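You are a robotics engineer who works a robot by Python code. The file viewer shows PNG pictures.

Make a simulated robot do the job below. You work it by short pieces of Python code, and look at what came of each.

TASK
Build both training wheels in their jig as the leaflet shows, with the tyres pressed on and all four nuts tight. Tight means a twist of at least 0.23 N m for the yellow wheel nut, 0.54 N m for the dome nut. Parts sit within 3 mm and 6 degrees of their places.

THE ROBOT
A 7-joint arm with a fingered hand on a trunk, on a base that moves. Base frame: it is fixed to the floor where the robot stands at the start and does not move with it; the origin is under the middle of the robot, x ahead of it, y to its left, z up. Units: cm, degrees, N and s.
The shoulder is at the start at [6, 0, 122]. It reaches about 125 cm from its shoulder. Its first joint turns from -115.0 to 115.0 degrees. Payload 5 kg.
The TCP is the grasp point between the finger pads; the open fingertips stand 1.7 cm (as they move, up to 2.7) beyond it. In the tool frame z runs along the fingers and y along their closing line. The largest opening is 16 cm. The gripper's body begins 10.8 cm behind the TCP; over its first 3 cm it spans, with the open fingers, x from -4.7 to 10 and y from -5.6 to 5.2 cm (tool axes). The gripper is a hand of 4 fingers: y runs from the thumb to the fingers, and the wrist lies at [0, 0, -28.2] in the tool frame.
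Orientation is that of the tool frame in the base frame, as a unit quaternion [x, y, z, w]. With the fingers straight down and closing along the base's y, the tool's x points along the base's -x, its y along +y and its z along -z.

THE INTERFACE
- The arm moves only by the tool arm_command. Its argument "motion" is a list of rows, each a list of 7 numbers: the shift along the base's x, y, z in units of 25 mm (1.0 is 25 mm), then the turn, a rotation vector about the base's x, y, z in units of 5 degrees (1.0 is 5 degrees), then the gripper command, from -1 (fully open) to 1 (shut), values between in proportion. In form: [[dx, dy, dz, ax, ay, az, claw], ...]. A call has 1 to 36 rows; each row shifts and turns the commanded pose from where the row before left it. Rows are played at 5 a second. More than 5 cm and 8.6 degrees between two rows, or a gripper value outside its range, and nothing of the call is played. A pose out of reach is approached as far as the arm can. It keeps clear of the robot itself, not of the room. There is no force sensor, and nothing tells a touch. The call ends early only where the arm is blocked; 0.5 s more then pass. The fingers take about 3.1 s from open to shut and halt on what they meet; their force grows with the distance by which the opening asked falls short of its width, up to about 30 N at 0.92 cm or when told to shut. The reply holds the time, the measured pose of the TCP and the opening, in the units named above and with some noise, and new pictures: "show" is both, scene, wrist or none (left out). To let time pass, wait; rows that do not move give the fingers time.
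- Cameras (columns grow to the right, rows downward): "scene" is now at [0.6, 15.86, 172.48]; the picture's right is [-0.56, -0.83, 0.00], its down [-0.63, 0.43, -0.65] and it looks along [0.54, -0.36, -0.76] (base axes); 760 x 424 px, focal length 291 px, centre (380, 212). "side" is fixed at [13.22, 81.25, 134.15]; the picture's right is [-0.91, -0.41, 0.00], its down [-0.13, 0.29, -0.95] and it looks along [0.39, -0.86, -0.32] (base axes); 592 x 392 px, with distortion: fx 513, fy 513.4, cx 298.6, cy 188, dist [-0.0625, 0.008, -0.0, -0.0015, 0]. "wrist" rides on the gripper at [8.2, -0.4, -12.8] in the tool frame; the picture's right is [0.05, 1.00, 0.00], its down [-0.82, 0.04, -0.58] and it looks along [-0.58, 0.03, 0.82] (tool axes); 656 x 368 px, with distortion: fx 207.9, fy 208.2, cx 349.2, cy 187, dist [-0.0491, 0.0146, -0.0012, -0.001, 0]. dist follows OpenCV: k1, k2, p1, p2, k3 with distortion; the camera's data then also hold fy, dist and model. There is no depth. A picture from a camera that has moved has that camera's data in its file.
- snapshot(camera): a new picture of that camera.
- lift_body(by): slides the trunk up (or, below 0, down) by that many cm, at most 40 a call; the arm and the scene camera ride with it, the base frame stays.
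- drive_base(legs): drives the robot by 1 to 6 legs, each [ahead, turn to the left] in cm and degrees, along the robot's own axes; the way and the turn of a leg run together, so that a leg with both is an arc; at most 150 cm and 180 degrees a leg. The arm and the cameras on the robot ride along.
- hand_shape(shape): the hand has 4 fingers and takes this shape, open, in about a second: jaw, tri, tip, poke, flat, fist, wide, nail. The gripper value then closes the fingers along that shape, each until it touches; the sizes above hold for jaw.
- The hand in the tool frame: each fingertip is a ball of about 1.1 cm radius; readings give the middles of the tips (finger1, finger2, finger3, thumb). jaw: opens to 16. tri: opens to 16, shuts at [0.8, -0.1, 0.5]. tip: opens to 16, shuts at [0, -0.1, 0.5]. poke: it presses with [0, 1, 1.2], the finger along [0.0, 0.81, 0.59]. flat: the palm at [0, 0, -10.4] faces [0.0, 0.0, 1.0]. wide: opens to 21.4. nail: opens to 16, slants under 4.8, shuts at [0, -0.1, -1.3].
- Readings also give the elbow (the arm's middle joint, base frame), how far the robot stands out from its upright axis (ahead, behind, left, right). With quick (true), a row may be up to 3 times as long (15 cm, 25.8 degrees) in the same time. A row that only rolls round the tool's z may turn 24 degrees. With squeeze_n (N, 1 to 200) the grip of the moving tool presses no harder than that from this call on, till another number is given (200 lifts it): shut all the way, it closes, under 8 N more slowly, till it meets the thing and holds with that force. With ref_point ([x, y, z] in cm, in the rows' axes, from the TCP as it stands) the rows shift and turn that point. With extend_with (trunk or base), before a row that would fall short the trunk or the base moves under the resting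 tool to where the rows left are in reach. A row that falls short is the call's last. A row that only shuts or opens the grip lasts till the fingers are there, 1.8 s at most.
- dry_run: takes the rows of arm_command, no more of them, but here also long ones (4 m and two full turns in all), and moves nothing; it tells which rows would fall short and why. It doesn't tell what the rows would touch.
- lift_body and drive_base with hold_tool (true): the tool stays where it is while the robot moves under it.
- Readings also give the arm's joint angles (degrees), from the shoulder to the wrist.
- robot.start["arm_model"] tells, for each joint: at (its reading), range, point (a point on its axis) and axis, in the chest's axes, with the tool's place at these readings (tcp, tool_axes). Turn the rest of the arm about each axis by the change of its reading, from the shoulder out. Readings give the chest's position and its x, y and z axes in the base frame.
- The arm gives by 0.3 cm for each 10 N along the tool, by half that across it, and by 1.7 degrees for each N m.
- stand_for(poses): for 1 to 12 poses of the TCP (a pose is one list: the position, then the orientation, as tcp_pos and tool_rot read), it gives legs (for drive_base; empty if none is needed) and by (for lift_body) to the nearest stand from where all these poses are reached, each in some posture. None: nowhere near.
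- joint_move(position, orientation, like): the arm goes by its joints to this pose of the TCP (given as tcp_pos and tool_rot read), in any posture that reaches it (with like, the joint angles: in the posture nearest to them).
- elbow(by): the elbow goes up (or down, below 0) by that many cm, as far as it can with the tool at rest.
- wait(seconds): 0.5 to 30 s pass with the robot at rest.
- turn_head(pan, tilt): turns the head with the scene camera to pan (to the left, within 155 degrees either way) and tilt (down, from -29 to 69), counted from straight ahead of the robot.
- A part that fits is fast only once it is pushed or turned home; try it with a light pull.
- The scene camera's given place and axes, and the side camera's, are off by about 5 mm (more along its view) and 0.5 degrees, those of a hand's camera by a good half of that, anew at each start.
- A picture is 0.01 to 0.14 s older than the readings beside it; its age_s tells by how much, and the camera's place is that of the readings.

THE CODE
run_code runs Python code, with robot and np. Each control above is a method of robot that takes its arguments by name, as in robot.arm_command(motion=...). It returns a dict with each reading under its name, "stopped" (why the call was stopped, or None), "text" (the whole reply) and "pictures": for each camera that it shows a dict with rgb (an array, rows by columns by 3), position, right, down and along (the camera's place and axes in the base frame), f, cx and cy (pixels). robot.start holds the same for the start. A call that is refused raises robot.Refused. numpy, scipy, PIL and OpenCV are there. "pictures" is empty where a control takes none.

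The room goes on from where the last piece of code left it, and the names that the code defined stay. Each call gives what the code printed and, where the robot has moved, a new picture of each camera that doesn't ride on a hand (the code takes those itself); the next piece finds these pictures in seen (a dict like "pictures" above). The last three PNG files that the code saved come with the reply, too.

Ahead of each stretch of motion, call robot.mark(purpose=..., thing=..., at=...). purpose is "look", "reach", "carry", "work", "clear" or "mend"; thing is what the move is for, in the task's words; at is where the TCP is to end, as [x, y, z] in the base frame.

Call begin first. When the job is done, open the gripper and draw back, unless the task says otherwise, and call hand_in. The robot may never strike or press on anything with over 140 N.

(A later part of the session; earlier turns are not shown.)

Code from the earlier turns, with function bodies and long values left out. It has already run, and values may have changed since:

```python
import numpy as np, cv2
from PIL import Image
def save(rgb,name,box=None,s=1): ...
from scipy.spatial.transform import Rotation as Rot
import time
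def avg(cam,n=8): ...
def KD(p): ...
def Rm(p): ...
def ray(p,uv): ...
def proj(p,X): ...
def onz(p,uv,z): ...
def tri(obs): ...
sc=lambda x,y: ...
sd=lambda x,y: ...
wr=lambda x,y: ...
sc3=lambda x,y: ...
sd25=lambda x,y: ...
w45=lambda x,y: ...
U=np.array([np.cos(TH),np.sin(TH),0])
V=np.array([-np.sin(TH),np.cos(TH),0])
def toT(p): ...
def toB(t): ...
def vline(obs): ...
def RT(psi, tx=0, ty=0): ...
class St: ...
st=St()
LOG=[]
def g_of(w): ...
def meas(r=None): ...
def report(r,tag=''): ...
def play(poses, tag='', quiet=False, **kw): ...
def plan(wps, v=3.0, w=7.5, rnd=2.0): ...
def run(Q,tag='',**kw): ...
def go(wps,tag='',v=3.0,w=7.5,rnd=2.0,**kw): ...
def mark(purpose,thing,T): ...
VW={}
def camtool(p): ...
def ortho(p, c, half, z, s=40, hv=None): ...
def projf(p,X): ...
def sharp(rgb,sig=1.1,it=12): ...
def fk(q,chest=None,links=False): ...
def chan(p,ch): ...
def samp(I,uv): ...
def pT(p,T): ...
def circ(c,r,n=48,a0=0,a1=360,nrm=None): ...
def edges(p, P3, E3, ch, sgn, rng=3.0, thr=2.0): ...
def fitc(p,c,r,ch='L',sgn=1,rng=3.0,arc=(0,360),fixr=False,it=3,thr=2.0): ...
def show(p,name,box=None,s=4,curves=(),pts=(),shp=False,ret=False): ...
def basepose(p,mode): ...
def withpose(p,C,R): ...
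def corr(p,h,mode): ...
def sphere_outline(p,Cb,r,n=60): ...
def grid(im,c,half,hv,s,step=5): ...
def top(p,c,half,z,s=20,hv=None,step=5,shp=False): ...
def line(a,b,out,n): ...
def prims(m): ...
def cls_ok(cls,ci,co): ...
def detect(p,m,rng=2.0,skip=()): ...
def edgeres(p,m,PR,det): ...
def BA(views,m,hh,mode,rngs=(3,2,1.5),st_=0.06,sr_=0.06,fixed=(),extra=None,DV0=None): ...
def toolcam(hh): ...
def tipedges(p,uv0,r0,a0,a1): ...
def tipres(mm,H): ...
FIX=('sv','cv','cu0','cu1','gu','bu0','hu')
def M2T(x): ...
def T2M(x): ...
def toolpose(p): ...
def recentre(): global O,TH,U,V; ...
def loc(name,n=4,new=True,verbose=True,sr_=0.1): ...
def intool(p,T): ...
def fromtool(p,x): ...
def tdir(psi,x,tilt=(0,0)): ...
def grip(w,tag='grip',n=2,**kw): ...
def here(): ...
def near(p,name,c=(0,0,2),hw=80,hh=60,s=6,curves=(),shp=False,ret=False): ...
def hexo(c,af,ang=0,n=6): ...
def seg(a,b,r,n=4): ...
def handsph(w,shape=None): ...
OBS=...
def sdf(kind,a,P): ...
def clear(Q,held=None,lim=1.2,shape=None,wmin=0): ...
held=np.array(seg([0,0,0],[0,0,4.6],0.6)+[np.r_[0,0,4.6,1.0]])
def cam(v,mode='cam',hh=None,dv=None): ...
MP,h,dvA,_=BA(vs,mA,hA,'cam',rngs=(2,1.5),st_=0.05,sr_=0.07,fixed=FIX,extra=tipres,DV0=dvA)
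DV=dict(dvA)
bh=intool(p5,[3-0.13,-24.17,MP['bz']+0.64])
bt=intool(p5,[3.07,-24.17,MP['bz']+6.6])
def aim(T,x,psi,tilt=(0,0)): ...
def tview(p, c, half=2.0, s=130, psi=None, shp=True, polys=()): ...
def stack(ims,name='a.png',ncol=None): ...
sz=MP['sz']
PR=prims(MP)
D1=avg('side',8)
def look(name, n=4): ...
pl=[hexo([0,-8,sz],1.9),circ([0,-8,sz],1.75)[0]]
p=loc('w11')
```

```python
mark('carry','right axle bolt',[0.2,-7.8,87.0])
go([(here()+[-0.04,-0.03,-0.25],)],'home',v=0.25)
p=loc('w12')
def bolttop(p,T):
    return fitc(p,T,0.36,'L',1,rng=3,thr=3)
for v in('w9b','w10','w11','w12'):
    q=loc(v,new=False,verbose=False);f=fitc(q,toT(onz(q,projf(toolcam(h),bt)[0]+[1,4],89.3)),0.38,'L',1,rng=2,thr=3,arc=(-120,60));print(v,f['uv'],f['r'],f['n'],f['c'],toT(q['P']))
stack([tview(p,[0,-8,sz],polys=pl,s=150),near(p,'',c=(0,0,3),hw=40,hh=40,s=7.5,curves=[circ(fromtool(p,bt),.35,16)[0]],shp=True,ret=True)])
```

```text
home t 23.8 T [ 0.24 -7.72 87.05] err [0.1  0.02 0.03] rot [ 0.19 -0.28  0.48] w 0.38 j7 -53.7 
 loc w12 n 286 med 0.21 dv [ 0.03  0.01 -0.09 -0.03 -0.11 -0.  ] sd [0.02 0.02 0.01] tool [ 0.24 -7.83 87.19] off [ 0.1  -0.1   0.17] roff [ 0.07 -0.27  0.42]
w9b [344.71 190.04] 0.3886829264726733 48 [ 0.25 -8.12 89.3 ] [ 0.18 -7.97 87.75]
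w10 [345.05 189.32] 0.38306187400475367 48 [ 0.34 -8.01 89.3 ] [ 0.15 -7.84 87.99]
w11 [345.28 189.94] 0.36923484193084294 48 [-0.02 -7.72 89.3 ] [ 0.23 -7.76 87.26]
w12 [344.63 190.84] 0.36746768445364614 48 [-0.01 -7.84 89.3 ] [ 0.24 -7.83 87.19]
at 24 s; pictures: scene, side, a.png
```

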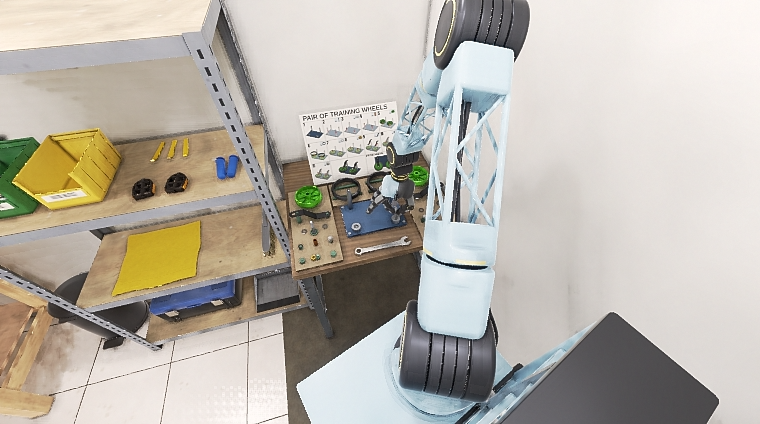

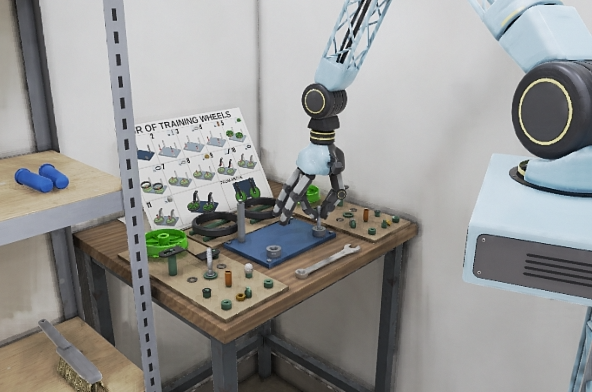

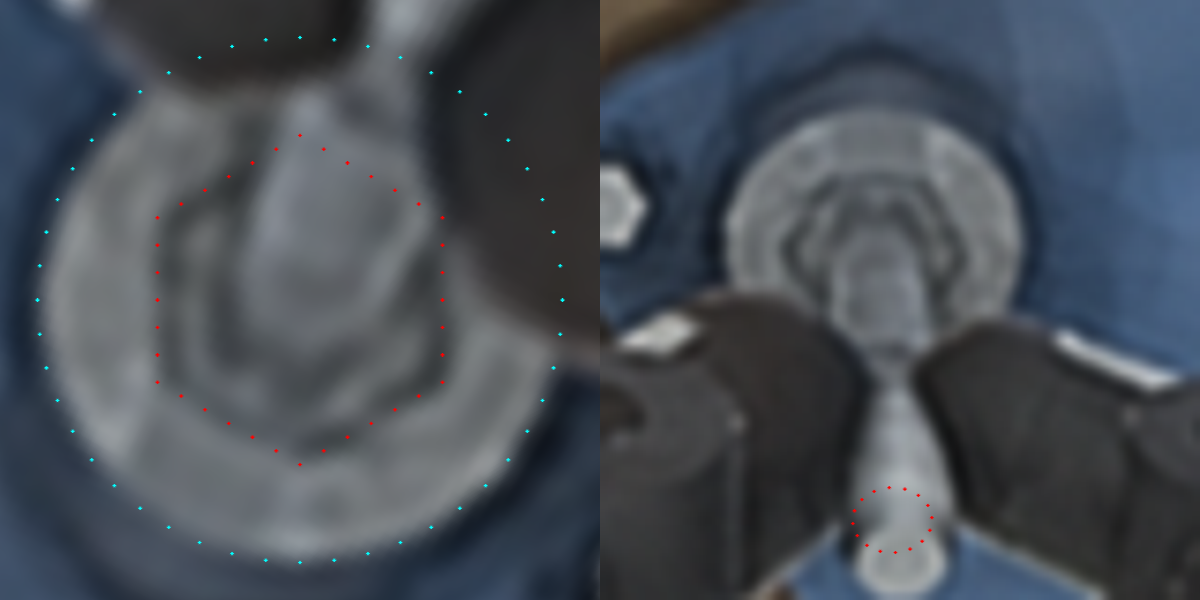

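```python
_hs=handsph
def handsph(w,shape=None):
    S=_hs(w,shape);shape=shape or st.shape
    if shape in('tip','nail') and w<2.5: S=np.vstack([S]+[seg([x,3.5,-10.4],[x,9.8,0.44],1.25,9) for x in(3,-3)])
    return S
def cls_ok(cls,ci,co):
    R,G,B=ci.T;L=ci.mean(1);Lo=co.mean(1)
    if cls=='board': return (R>B+12)&(G>B+8)&(R>G-6)&(R<G+32)&(L>75)&(Lo<L-8)&(co[:,0]>co[:,2]+6)&(co[:,0]>co[:,1])
    if cls=='jig': return (B>R+20)&(B>G+9)&(B>60)&(co[:,0]>co[:,2])
    if cls in('sock','scr'): return (L>105)&(abs(R-B)<25)&(Lo<L-25)&(co[:,2]>co[:,0]+8)
    if cls=='post': return (L>110)&(Lo<L-25)&(B>=R-5)
    if cls=='peg': return (G>R+15)&(G>B+3)&(G>85)&(G<B+45)
_detect=detect
def detect(p,m,rng=2.0,skip=()):
    C=toT(p['position']);PR=prims(m)
    sk=[k for k in('jF','jB','jL','jR') if (C-PR[k][0][0])@PR[k][1][0]>0]
    return _detect(p,m,rng,tuple(sk)+tuple(skip))
MP['jz']=MP['bz']+0.45;MP['ej']=0.
mark('clear','right axle bolt',[0,-6,93])
grip(3.5,n=1)
OBS['boltR']=('cyl',[0,-8,.5,89.1])
Q=plan([(here()+[0,0,5.5],-30,None,(0,0)),([0.3,1,93.5],0)],v=2.5,rnd=2);clear(Q,lim=0.8);run(Q,'up')
p=loc('w13');save(p['rgb'],'a.png',None,2)
mark('reach','left axle bolt',[3,24.2,86.4])
Q=plan([([2,15,93],22),(aim([3,24.2,90.5],[0,-0.15,0],30),30,3.2)],v=3,rnd=4);clear(Q);run(Q,'hover')
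p=loc('w14');save(p['rgb'],'b.png',None,2)
```

```text
grip t 25.4 T [ 0.16 -7.75 86.89] err [ 0.02 -0.02 -0.13] rot [ 0.2  -0.16  0.48] w 3.64 j7 -53.7 
  tips [0.01, 2.83, 0.57] [-0.01, -2.97, 0.44]
  clear: {}
up t 27.5 T [ 0.19  0.94 93.52] err [-0.11 -0.06  0.02] rot [0.43 0.19 0.12] w 3.64 j7 -68.8 
 loc w13 n 310 med 0.20 dv [-0.12  0.03 -0.03 -0.09 -0.05  0.03] sd [0.02 0.02 0.01] tool [ 0.31  0.95 93.51] off [ 0.01 -0.05  0.01] roff [0.25 0.18 0.12]
  clear: {}
hover t 30.1 T [ 2.75 24.4  90.37] err [-0.17  0.02 -0.12] rot [0.   0.   0.01] w 3.22 j7 -71.2 
 loc w14 n 127 med 0.11 dv [ 0.05 -0.09  0.03  0.15  0.03  0.02] sd [0.03 0.03 0.01] tool [ 2.84 24.41 90.34] off [-0.08  0.03 -0.15] roff [ 0.16 -0.04  0.05]
at 30 s; pictures: scene, side, a.png, b.png
```

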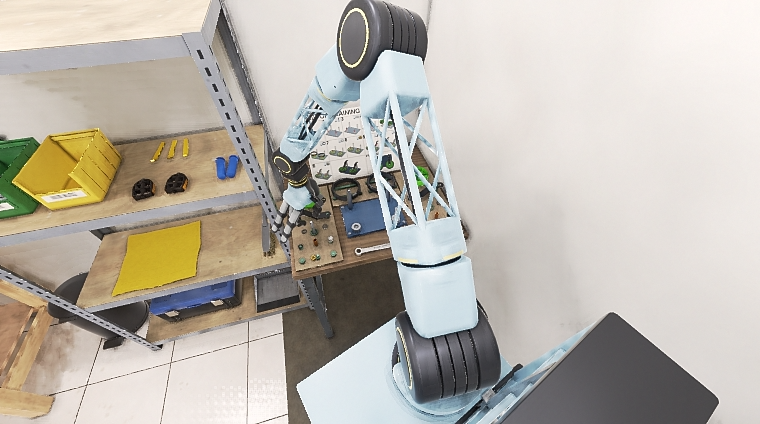

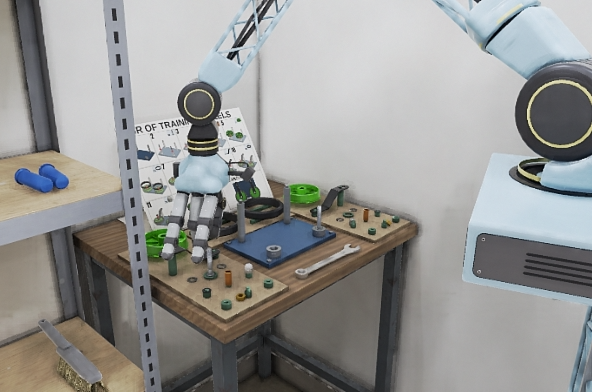

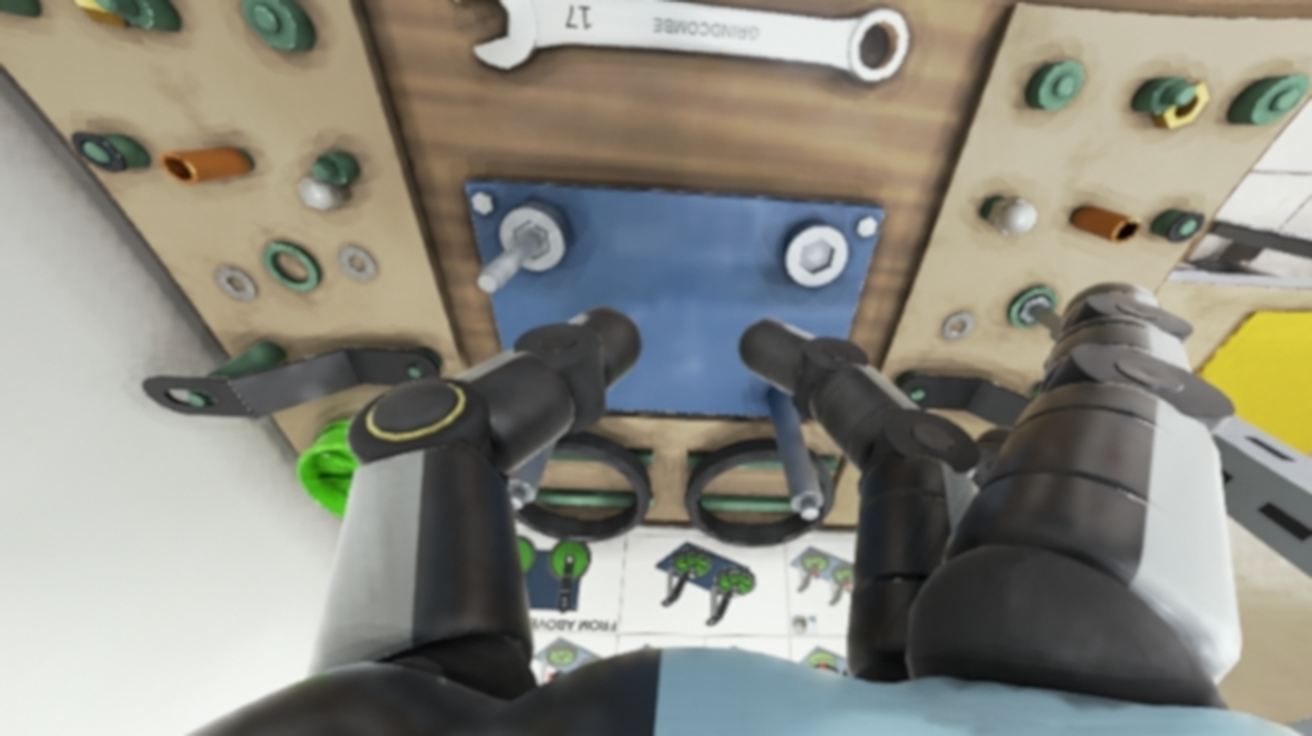

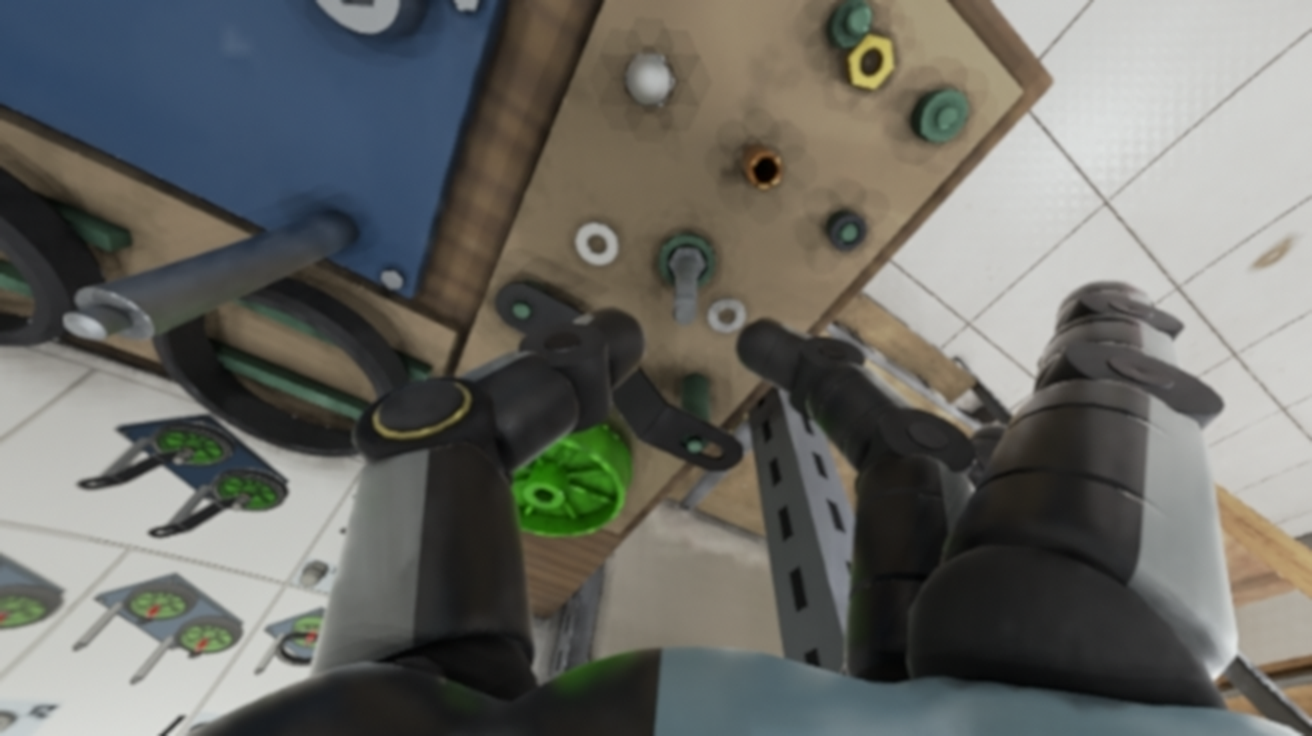

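```python
vs=['w0','w1','w2','w3','w4','w7','w10','w13','w14']
MP,h,dvA,_=BA(vs,MP,h,'cam',rngs=(2,1.5),st_=0.05,sr_=0.07,fixed=FIX,extra=tipres,DV0=DV);DV.update(dvA)
print({k:round(float(v),2) for k,v in MP.items()},tipres(MP,h).std(),toolcam(h)['position']);recentre()
p=loc('w14',new=False);st.off=toT(p['P'])-toT(st.P);p13=loc('w13',new=False)
PR=prims(MP);print({k:round(float(np.median(edgeres(p13,MP,PR,{k:d}))),2) for k,d in p13['det'].items()})
bz=MP['bz'];sz=MP['sz']
stack([tview(p,[3,24.2,bz+.64],polys=[hexo([3,24.2,bz+.64],1.62)],s=110),tview(p,[3,24.2,bz+6.6],polys=[circ([3,24.2,bz+6.6],.37,16)[0]],s=110),tview(p13,[0,8,sz],polys=[hexo([0,8,sz],1.9)],s=110),
 tview(p13,[0,-8,sz],polys=[hexo([0,-8,sz],1.62)],s=110),tview(p13,[0,-8,89.1],polys=[circ([0,-8,89.1],.37,16)[0]],s=110),tview(p,[-8.3,25.8,bz+.8],s=110)],ncol=3)
```

```text
cam cost 154.5 h [ 0.15  0.13  0.29  0.06  0.55 -0.3 ] sd [0.03 0.04 0.07 0.04 0.05 0.07]
   w0 251 med 0.10 dv [ 0.01  0.03 -0.03  0.01 -0.02  0.01]
   w1 339 med 0.12 dv [-0.    0.04  0.07 -0.02  0.    0.05]
   w2 226 med 0.13 dv [-0.01  0.   -0.01  0.03 -0.01 -0.03]
   w3 131 med 0.13 dv [-0.    0.   -0.06  0.02 -0.   -0.12]
   w4 101 med 0.13 dv [-0.01 -0.01  0.    0.01 -0.04  0.09]
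   w7 211 med 0.11 dv [ 0.05 -0.07  0.01 -0.05  0.03  0.05]
   w10 270 med 0.13 dv [ 0.    0.01  0.03 -0.08 -0.01 -0.06]
   w13 309 med 0.12 dv [-0.07  0.02 -0.03 -0.05  0.03  0.03]
   w14 129 med 0.16 dv [ 0.02 -0.03  0.01  0.06  0.01 -0.01]
{'ou': -0.0, 'ov': -0.01, 'th': 0.02, 'bu0': -12.0, 'bu1': 27.52, 'bv0': 15.52, 'bv1': 32.52, 'bz': 80.99, 'mu0': 14.53, 'mv': 14.82, 'ju0': -2.59, 'ju1': 13.54, 'jv': 12.04, 'jz': 81.25, 'sv': 8.0, 'sz': 83.12, 'sr': 1.74, 'cu0': -1.5, 'cu1': 12.5, 'cv': 11.0, 'cz': 81.71, 'cr': 0.54, 'pu': 11.19, 'pz': 91.32, 'pr': 0.92, 'gu': -9.0, 'gv0': 18.51, 'gv1': 29.72, 'gz': 82.19, 'gr': 0.97, 'hu': 3.0, 'hv': 24.18, 'hz': 81.44, 'hr': 1.49, 'eb': 0.18, 'ej': 0.01, 'rth': 1.2, 'rf': 0.95, 'qth': 1.15, 'qf': 0.93} 0.3661108837047508 [  7.93  -0.29 -12.64]
 loc w14 n 129 med 0.12 dv [ 0.04 -0.06  0.02  0.13  0.04 -0.  ] sd [0.03 0.03 0.01] tool [ 2.84 24.42 90.33] off [-0.09  0.04 -0.16] roff [ 0.13 -0.03  0.03]
 loc w13 n 310 med 0.11 dv [-0.09  0.03 -0.03 -0.07  0.    0.03] sd [0.02 0.02 0.01] tool [ 0.33  0.96 93.5 ] off [ 0.03 -0.04 -0.  ] roff [0.28 0.23 0.12]
{'bLF': 0.12, 'bLB': -0.07, 'bLR': -0.02, 'bLL': 0.77, 'bRR': 0.09, 'bRL': -0.02, 'mF': -0.12, 'mB': -0.07, 'jB': -0.14, 'jR': -0.03, 'jL': -0.04, 'sockL': -0.1, 'scrFL': 0.1, 'postL': 0.05, 'pegIL': 0.0, 'pegOL': 0.5, 'holdL': 0.0, 'sockR': 0.01, 'scrFR': -0.09, 'postR': -0.3, 'pegIR': -0.31, 'holdR': -0.01}
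at 30 s; pictures: a.png
```

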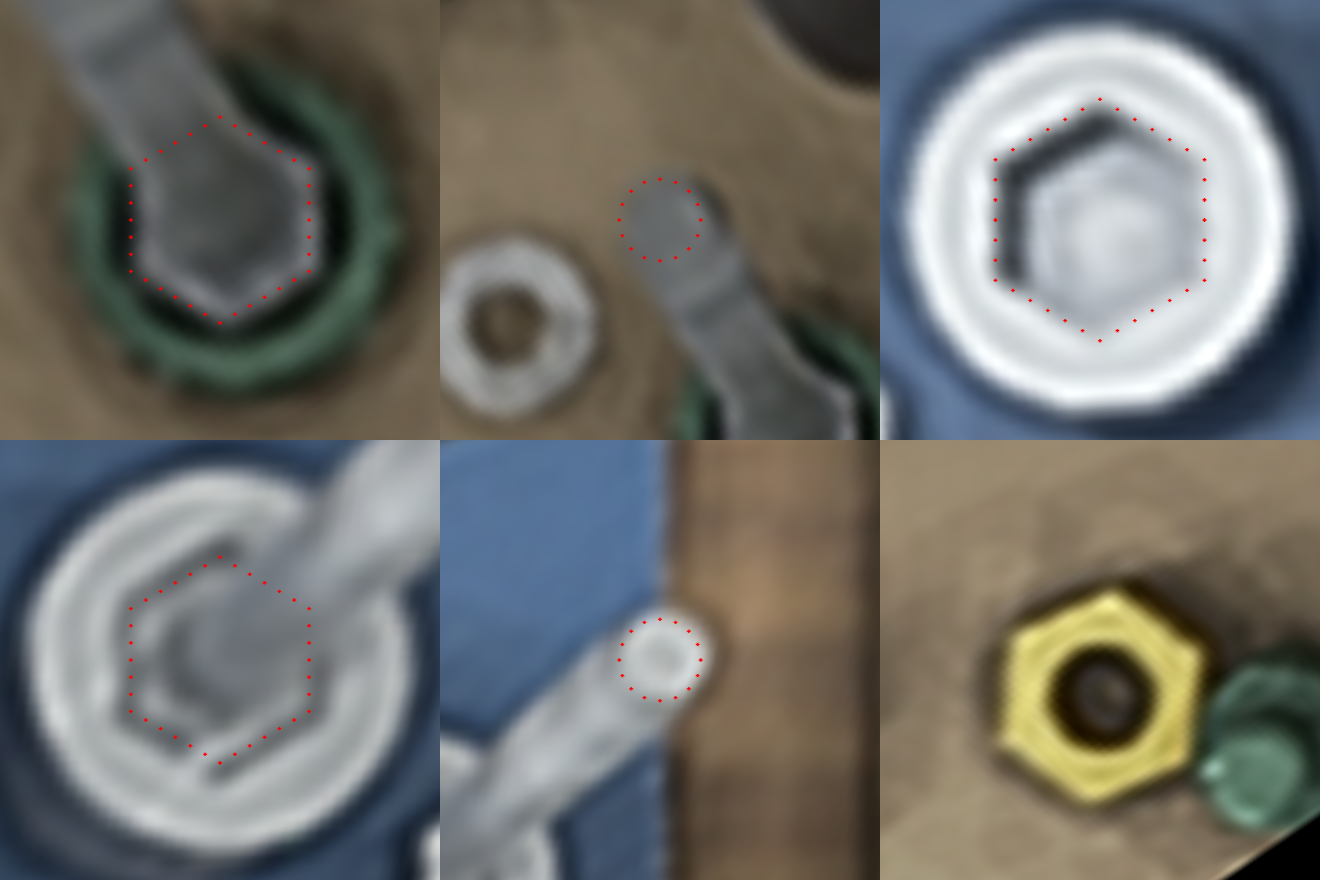

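```python
tgt=aim([2.98,24.17,86.4],[0.0,-0.18,0],30)+[0,0,-0.1]
Q=plan([(tgt+[0,0,2.5],30,3.0),(tgt,30,2.8)],v=2);OBS.pop('boltL');clear(Q);run(Q,'down')
p=loc('w15');e=intool(p,[2.98,24.17,86.0]);print(e)
if abs(e[0])>0.15 or abs(e[1]+0.18)>0.2:
    go([(aim([2.98,24.17,86.4],[0.0,-0.18,0],30),)],'trim');p=loc('w15');print(intool(p,[2.98,24.17,86.0]))
grip(0,squeeze_n=10)
p=loc('w16');bh=intool(p,[2.98,24.17,bz+.64]);bt=intool(p,[2.98,24.17,bz+6.6]);print(bh,bt)
a=tview(p,fromtool(p,bh),polys=[hexo(fromtool(p,bh),1.62)],s=110);a2=tview(p,fromtool(p,bt),polys=[circ(fromtool(p,bt),.37,16)[0]],s=110)
mark('carry','left axle bolt',[0,8,88])
go([(here()+[0,0,3.5],)],'lift',v=1.5)
p=loc('w17')
stack([a,tview(p,fromtool(p,bh),polys=[hexo(fromtool(p,bh),1.62)],s=110),a2,tview(p,fromtool(p,bt),polys=[circ(fromtool(p,bt),.37,16)[0]],s=110)],ncol=2)
```

```text
clear: {}
down t 31.2 T [ 2.71 24.39 86.46] err [-0.27  0.1   0.  ] rot [ 0.05 -0.1  -0.12] w 2.72 j7 -69.6 
 loc w15 n 102 med 0.12 dv [ 0.05  0.05 -0.1   0.11 -0.01  0.03] sd [0.02 0.03 0.01] tool [ 2.88 24.43 86.34] off [-0.1   0.15 -0.12] roff [ 0.15 -0.05 -0.  ]
[ 0.05 -0.28  0.34]
grip t 33.1 T [ 2.72 24.4  86.44] err [-0.26  0.12 -0.02] rot [ 0.05 -0.1  -0.  ] w 0.56 j7 -69.5 
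  tips [0.02, 1.34, 0.6] [0.0, -1.5, 0.44]
 loc w16 n 113 med 0.11 dv [ 0.03  0.06 -0.11  0.09 -0.    0.05] sd [0.02 0.03 0.01] tool [ 2.88 24.46 86.32] off [-0.1   0.17 -0.14] roff [ 0.12 -0.07  0.03]
[ 0.06 -0.31  4.69] [ 0.05 -0.3  -1.27]
lift t 34.2 T [ 2.54 24.34 89.8 ] err [-0.44  0.06 -0.16] rot [ 0.05 -0.1  -0.  ] w 0.56 j7 -71.1 
 loc w17 n 135 med 0.11 dv [-0.02 -0.05  0.08  0.08  0.02  0.06] sd [0.02 0.03 0.01] tool [ 2.68 24.33 89.96] off [-0.3   0.05 -0.  ] roff [ 0.16 -0.17  0.01]
at 34 s; pictures: scene, side, a.png
```

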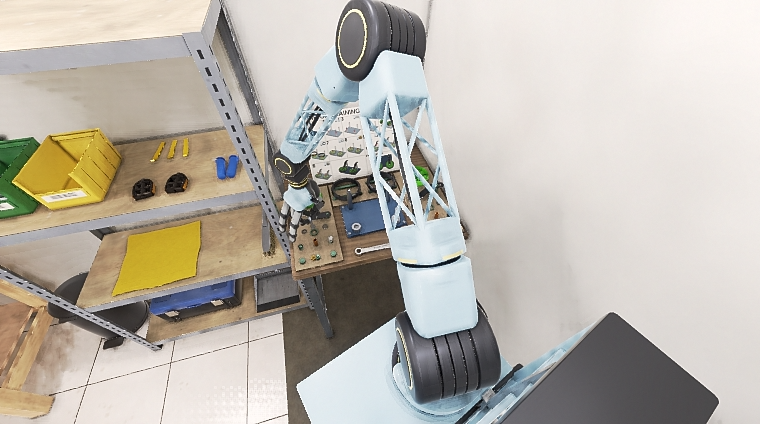

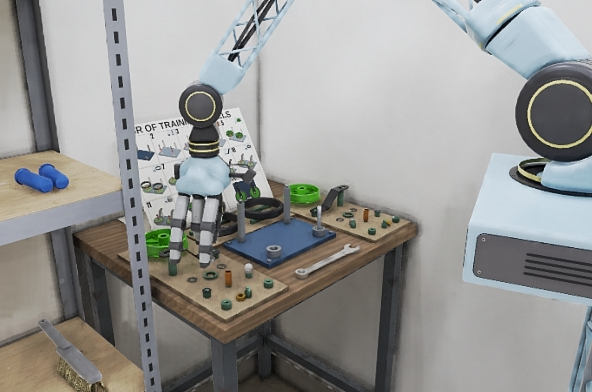

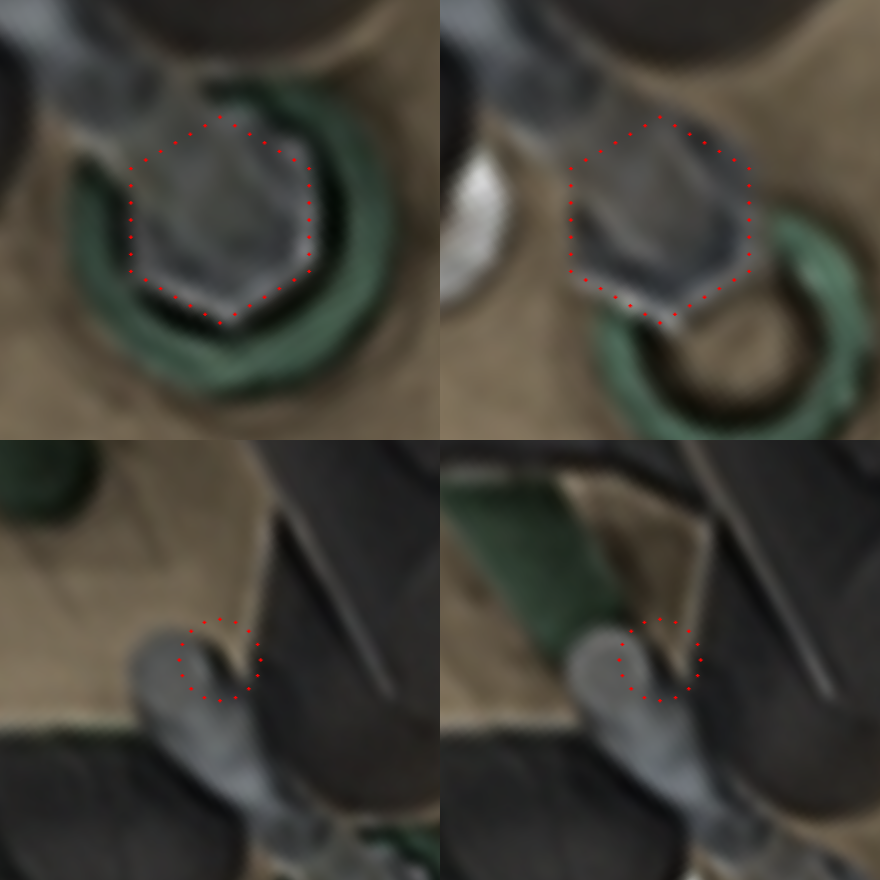

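```python
bh=bh+[0,-0.03,0];bt=bt+[-0.13,0.455,0]
def level(ax):
    ax=np.array(ax)/np.linalg.norm(ax);return tuple(Rot.align_vectors([[0,0,1]],[ax])[0].as_rotvec(degrees=True)[:2])
tl=level(bh-bt);print(tl)
st.off=np.array([-0.05,0.03,-0.05])
t=aim([0,8,sz+0.64+0.35],bh,30,tl)
Q=plan([(t+[0.6,3,1.3],30,None,tl),(t+[0,0,0.6],),(t,)],v=2.5,rnd=1);clear(Q,held);run(Q,'carry')
p=loc('w18');print('head',fromtool(p,bh),'top',fromtool(p,bt))
pl=[hexo([0,8,sz],1.9),circ([0,8,sz],1.75)[0],hexo(fromtool(p,bh)-[0,0,.64],1.62)]
stack([tview(p,[0,8,sz],polys=pl,s=150),near(p,'',c=(0,0,3),hw=40,hh=40,s=7.5,curves=[circ(fromtool(p,bt),.35,16)[0]],shp=True,ret=True)])
```

```text
(np.float64(-4.720852837742705), np.float64(-1.3712231336459166))
  clear: {'sockL': (0.18, '96%', 'held')}
carry t 36.3 T [-0.09  7.95 88.84] err [-0.13  0.05 -0.02] rot [0.2  0.06 0.12] w 0.56 j7 -87.9 
 loc w18 n 195 med 0.14 dv [-0.01  0.13 -0.04  0.    0.04  0.02] sd [0.02 0.02 0.01] tool [ 0.08  7.94 88.77] off [ 0.05  0.04 -0.09] roff [0.17 0.22 0.24]
head [ 0.08  8.03 84.07] top [ 0.1   8.01 90.05]
at 36 s; pictures: scene, side, a.png
```

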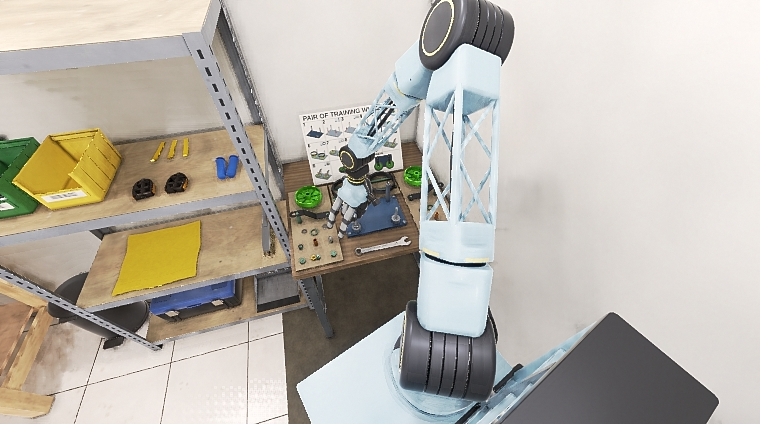

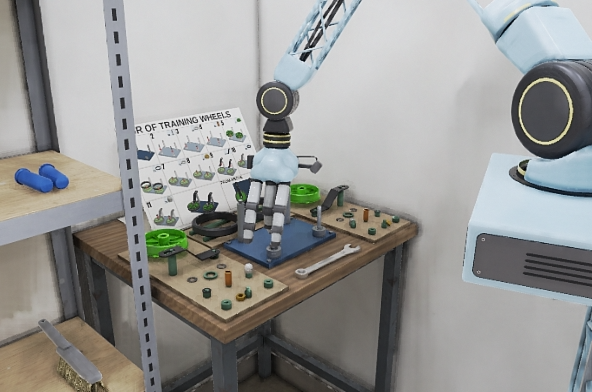

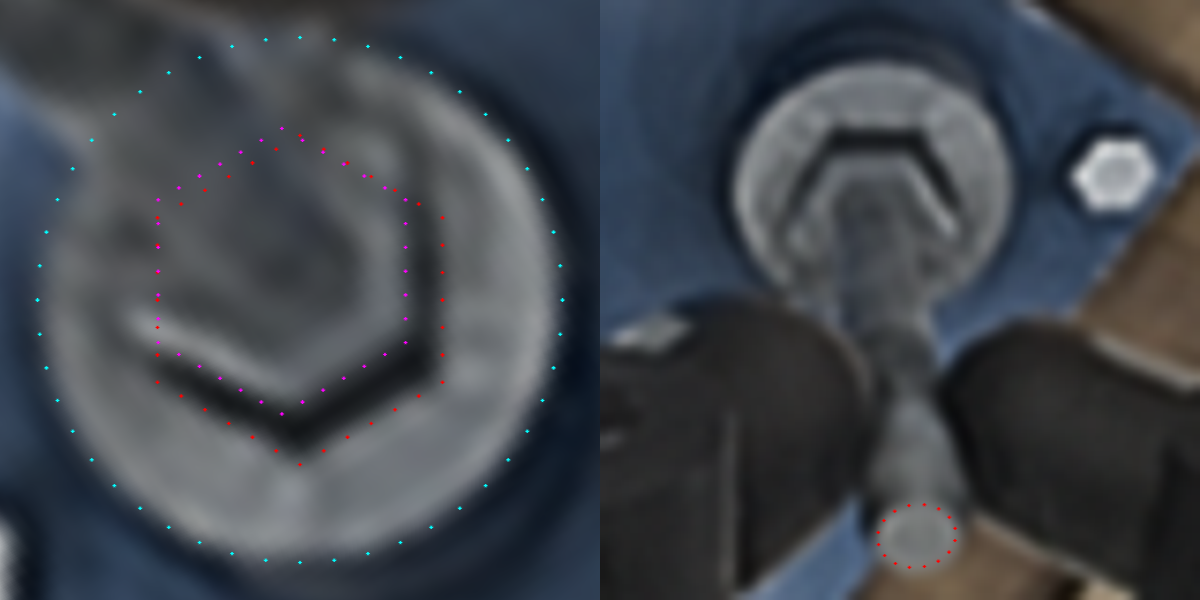

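```python
go([(here()+[-0.13,-0.04,-0.1],),(here()+[-0.14,-0.04,-0.7],)],'insert',v=0.22,rnd=0.05)
p=loc('w19');print('head',fromtool(p,bh),'top',fromtool(p,bt))
pl=[hexo([0,8,sz],1.9),circ([0,8,sz],1.75)[0],hexo(fromtool(p,bh),1.62)]
stack([tview(p,[0,8,sz],polys=pl,s=150),near(p,'',c=(0,0,3),hw=40,hh=40,s=7.5,curves=[circ(fromtool(p,bt),.35,16)[0]],shp=True,ret=True)])
```

```text
insert t 37.8 T [-0.15  7.83 88.3 ] err [-0.04 -0.03  0.14] rot [0.   0.21 0.25] w 0.56 j7 -87.6 
 loc w19 n 198 med 0.18 dv [ 0.04  0.03  0.    0.02 -0.02 -0.07] sd [0.02 0.02 0.01] tool [-0.07  7.86 88.27] off [ 0.04 -0.    0.11] roff [0.11 0.24 0.22]
head [-0.07  7.94 83.57] top [-0.05  7.93 89.55]
at 38 s; pictures: scene, side, a.png
```

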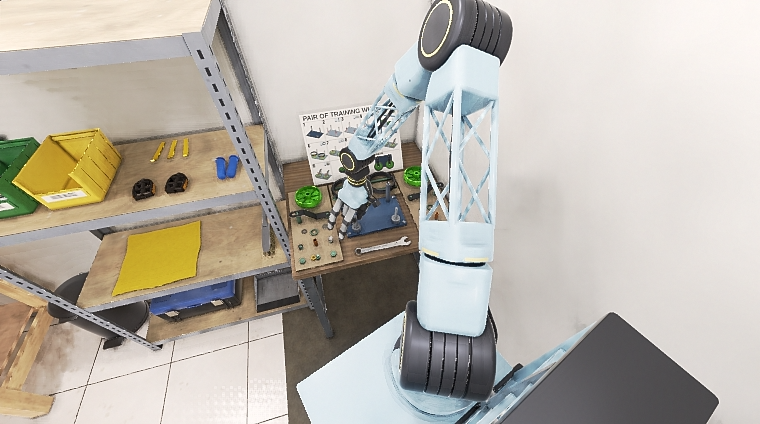

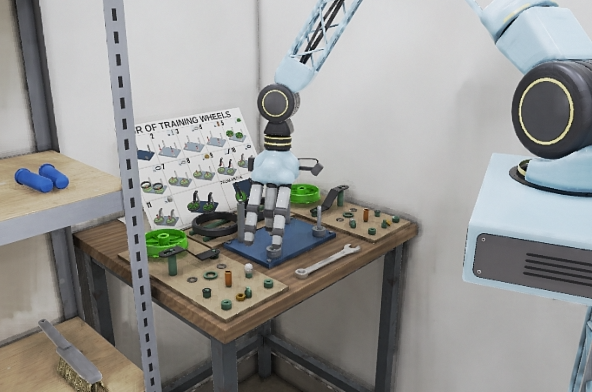

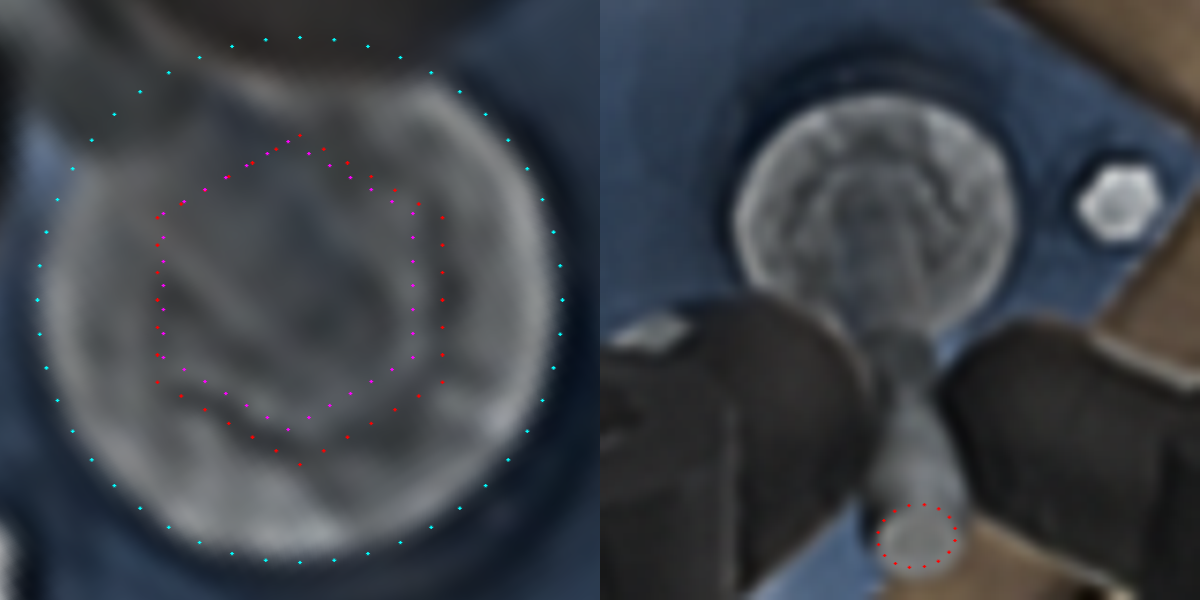

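```python
go([(here()+[0.04,0.04,-0.6],)],'insert',v=0.25)
p=loc('w20');print('head',fromtool(p,bh),'top',fromtool(p,bt))
pl=[hexo([0,8,sz],1.9),circ([0,8,sz],1.75)[0],hexo(fromtool(p,bh),1.62)]
stack([tview(p,[0,8,sz],polys=pl,s=110),near(p,'',c=(0,0,3),hw=40,hh=40,s=5.5,curves=[circ(fromtool(p,bt),.35,16)[0]],shp=True,ret=True)])
```

```text
insert t 38.8 T [-0.    7.93 87.99] err [0.06 0.03 0.43] rot [0.2  0.06 0.12] w 0.79 j7 -87.5 
 loc w20 n 190 med 0.12 dv [ 0.02 -0.01 -0.04 -0.03 -0.   -0.05] sd [0.02 0.02 0.01] tool [-0.01  7.86 87.97] off [ 0.05 -0.05  0.41] roff [0.17 0.13 0.2 ]
head [-0.01  7.94 83.27] top [ 0.01  7.92 89.25]
at 39 s; pictures: scene, side, a.png
```

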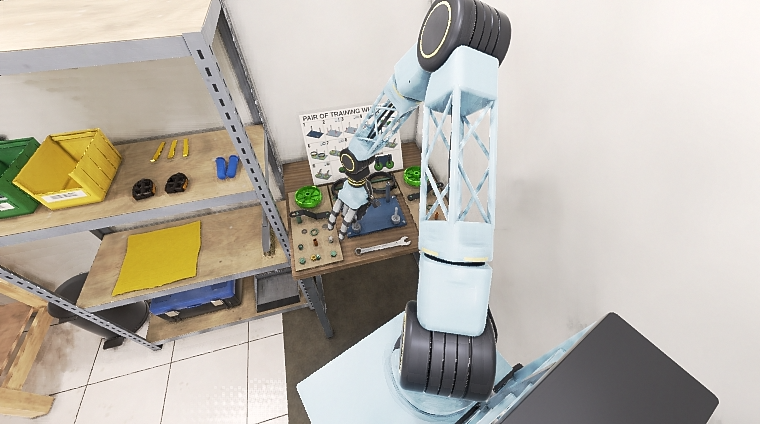

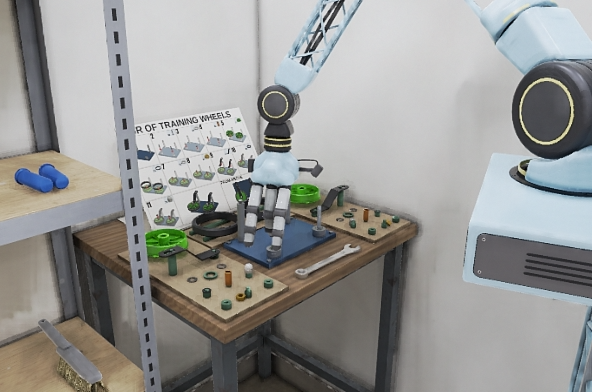

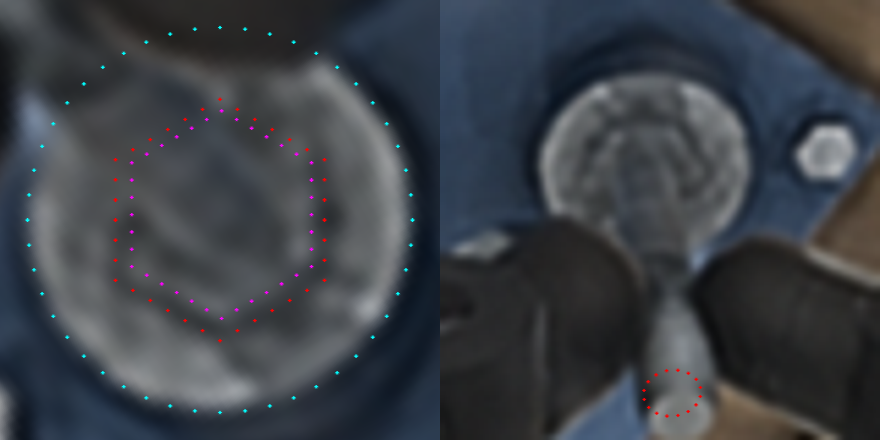

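```python
def topz(q,uv,ax):
    C=toT(q['position']);d=ray(q,uv);d=np.array([d@U,d@V,d[2]]);t=((np.array(ax)-C[:2])@d[:2])/(d[:2]@d[:2]);return C+t*d
for v in('w18','w19','w20'):
    q=loc(v,new=False,verbose=False);uv0=projf(toolcam(h),bt)[0]+([1,3.5] if v=='w20' else [0,0.5]);f=fitc(q,toT(onz(q,uv0,89.5)),0.38,'L',1,rng=2,thr=2,arc=(-60,120));print(v,f['uv'],round(f['r'],2),f['n'],f['c'],topz(q,f['uv'],[0,8]))
print(st.last['fingertips'])
D2=avg('side',8);S2=avg('scene',8)
stack([show(D2,'',(255,215,295,270),12,ret=True),show(D2,'',(300,195,340,250),12,ret=True),near(p,'',c=(0,0,3),hw=36,hh=46,s=7,shp=True,ret=True)])
```

```text
w18 [348.03 187.76] 0.38 48 [ 0.47  8.33 89.5 ] [ 0.03  7.96 90.25]
w19 [348.17 188.12] 0.38 48 [ 0.05  8.03 89.5 ] [ 0.01  7.99 89.57]
w20 [349.32 191.68] 0.38 48 [ 0.13  8.11 89.5 ] [ 0.    8.   89.71]
[[3.06, 9.45, 0.53], [0.0, 1.3, 0.44], [-2.88, 9.45, 0.49], [0.04, -1.42, 0.33]]
at 39 s; pictures: a.png
```

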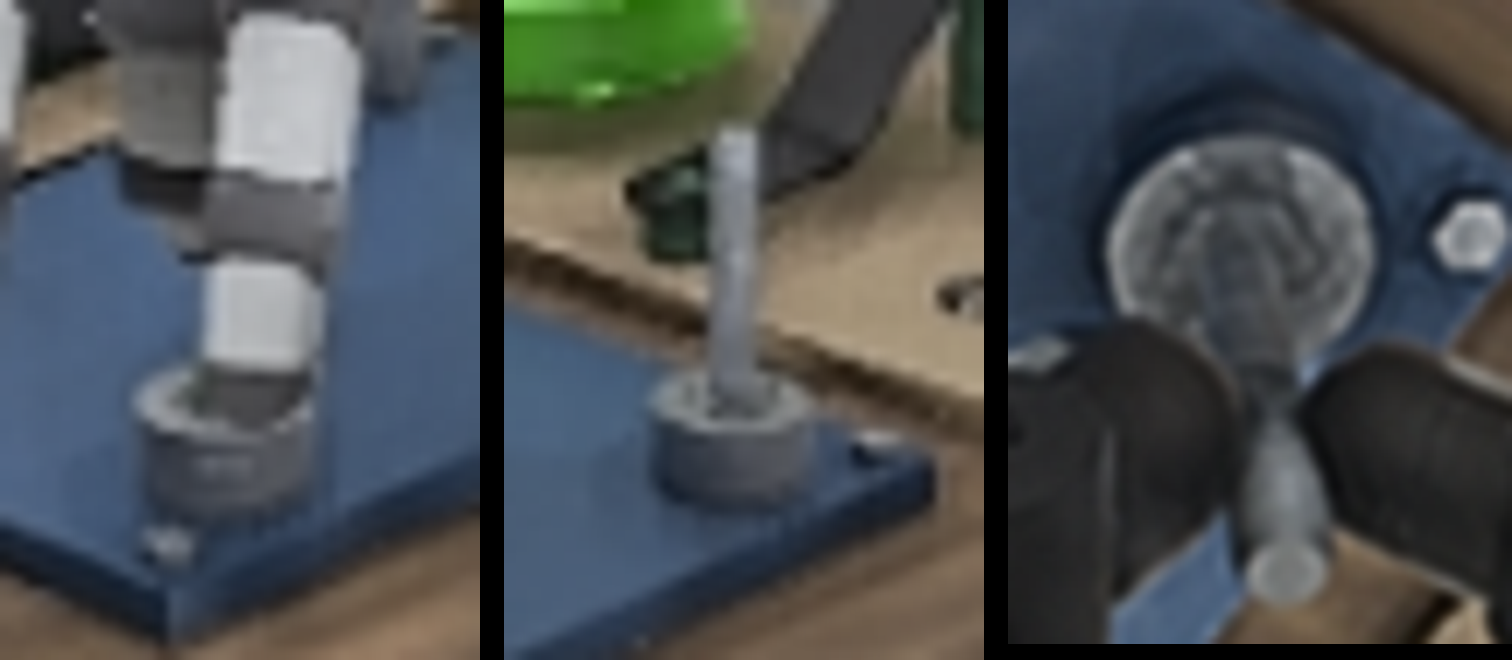

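```python
def enh(im,lo=None,hi=None):
    im=np.asarray(im,np.float32);L=im.mean(2);lo=np.percentile(L,1) if lo is None else lo;hi=np.percentile(L,99) if hi is None else hi
    return np.clip((im-lo)/(hi-lo)*255,0,255).astype(np.uint8)
look('w20b',16);ims=[]
for v,c in(('w10',-8),('w12',-8),('w9b',-8),('w18',8),('w19',8),('w20b',8)):
    q=loc(v,new=False,verbose=False);q=dict(q,rgb=sharp(q['rgb'],1.15,25));uv=pT(q,[0,c,sz])[0]
    im=show(q,'',(uv[0]-22,uv[1]-18,uv[0]+22,uv[1]+26),11,[hexo([0,c,sz],1.9,0,2)],ret=True);ims.append(enh(im,20,150))
stack(ims,ncol=3)
```

```text
at 39 s; pictures: a.png
```

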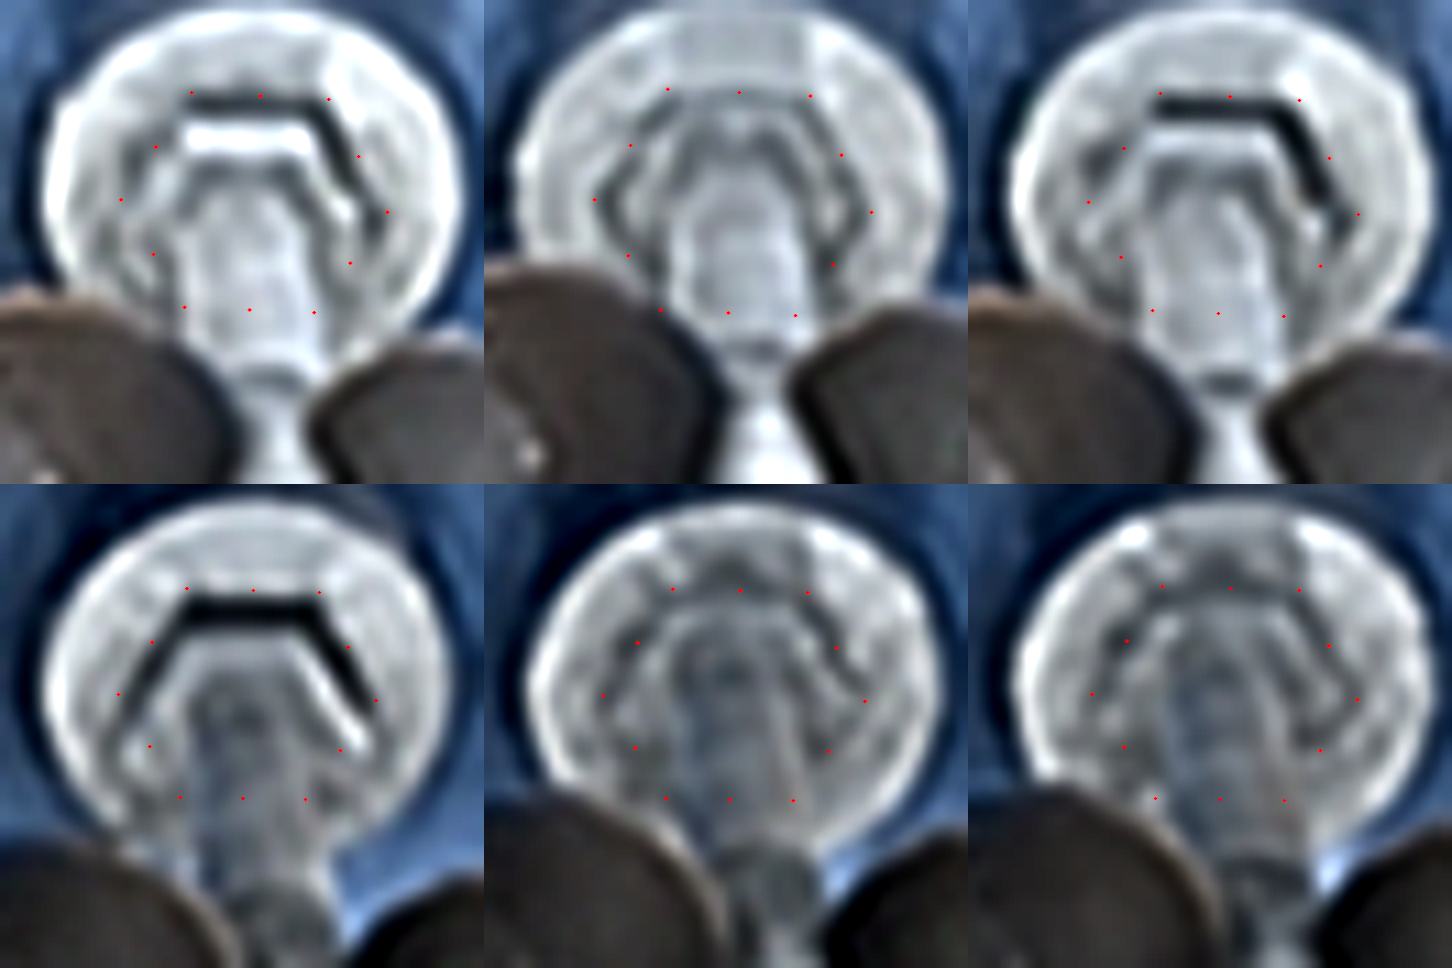

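```python
mark('mend','left axle bolt',[0.1,7.95,87.5])
go([(here()+[0.02,0.02,0.55],),(here()+[0.08,0.07,0.72],)],'ease',v=0.3,rnd=0.05)
p=loc('w21',n=8);print(st.last['fingertips'])
def sockview(q,c):
    q=dict(q,rgb=sharp(q['rgb'],1.15,25));uv=pT(q,[0,c,sz])[0]
    return enh(show(q,'',(uv[0]-22,uv[1]-18,uv[0]+22,uv[1]+26),11,[hexo([0,c,sz],1.9,0,2)],ret=True),20,150)
f=fitc(p,toT(onz(p,projf(toolcam(h),bt)[0]+[1,3],89.5)),0.38,'L',1,rng=2.5,thr=2,arc=(-60,120));print(f['uv'],f['n'],f['c'],topz(p,f['uv'],[0,8]))
stack([sockview(p,8),near(p,'',c=(0,0,3),hw=40,hh=44,s=5.5,curves=[circ(fromtool(p,bt),.35,16)[0]],shp=True,ret=True)])
```

```text
ease t 39.8 T [-0.08  8.   88.25] err [-0.09  0.03 -0.03] rot [0.11 0.26 0.25] w 0.75 j7 -87.6 
 loc w21 n 199 med 0.17 dv [-0.    0.01  0.04 -0.01  0.01  0.02] sd [0.02 0.02 0.01] tool [-0.03  7.97 88.26] off [-0.04 -0.   -0.03] roff [0.07 0.25 0.22]
[[3.06, 9.45, 0.53], [0.0, 1.3, 0.44], [-2.88, 9.45, 0.49], [-0.03, -1.47, 0.35]]
[348.15 190.12] 48 [ 0.22  8.22 89.5 ] [-0.02  8.02 89.9 ]
at 40 s; pictures: scene, side, a.png
```

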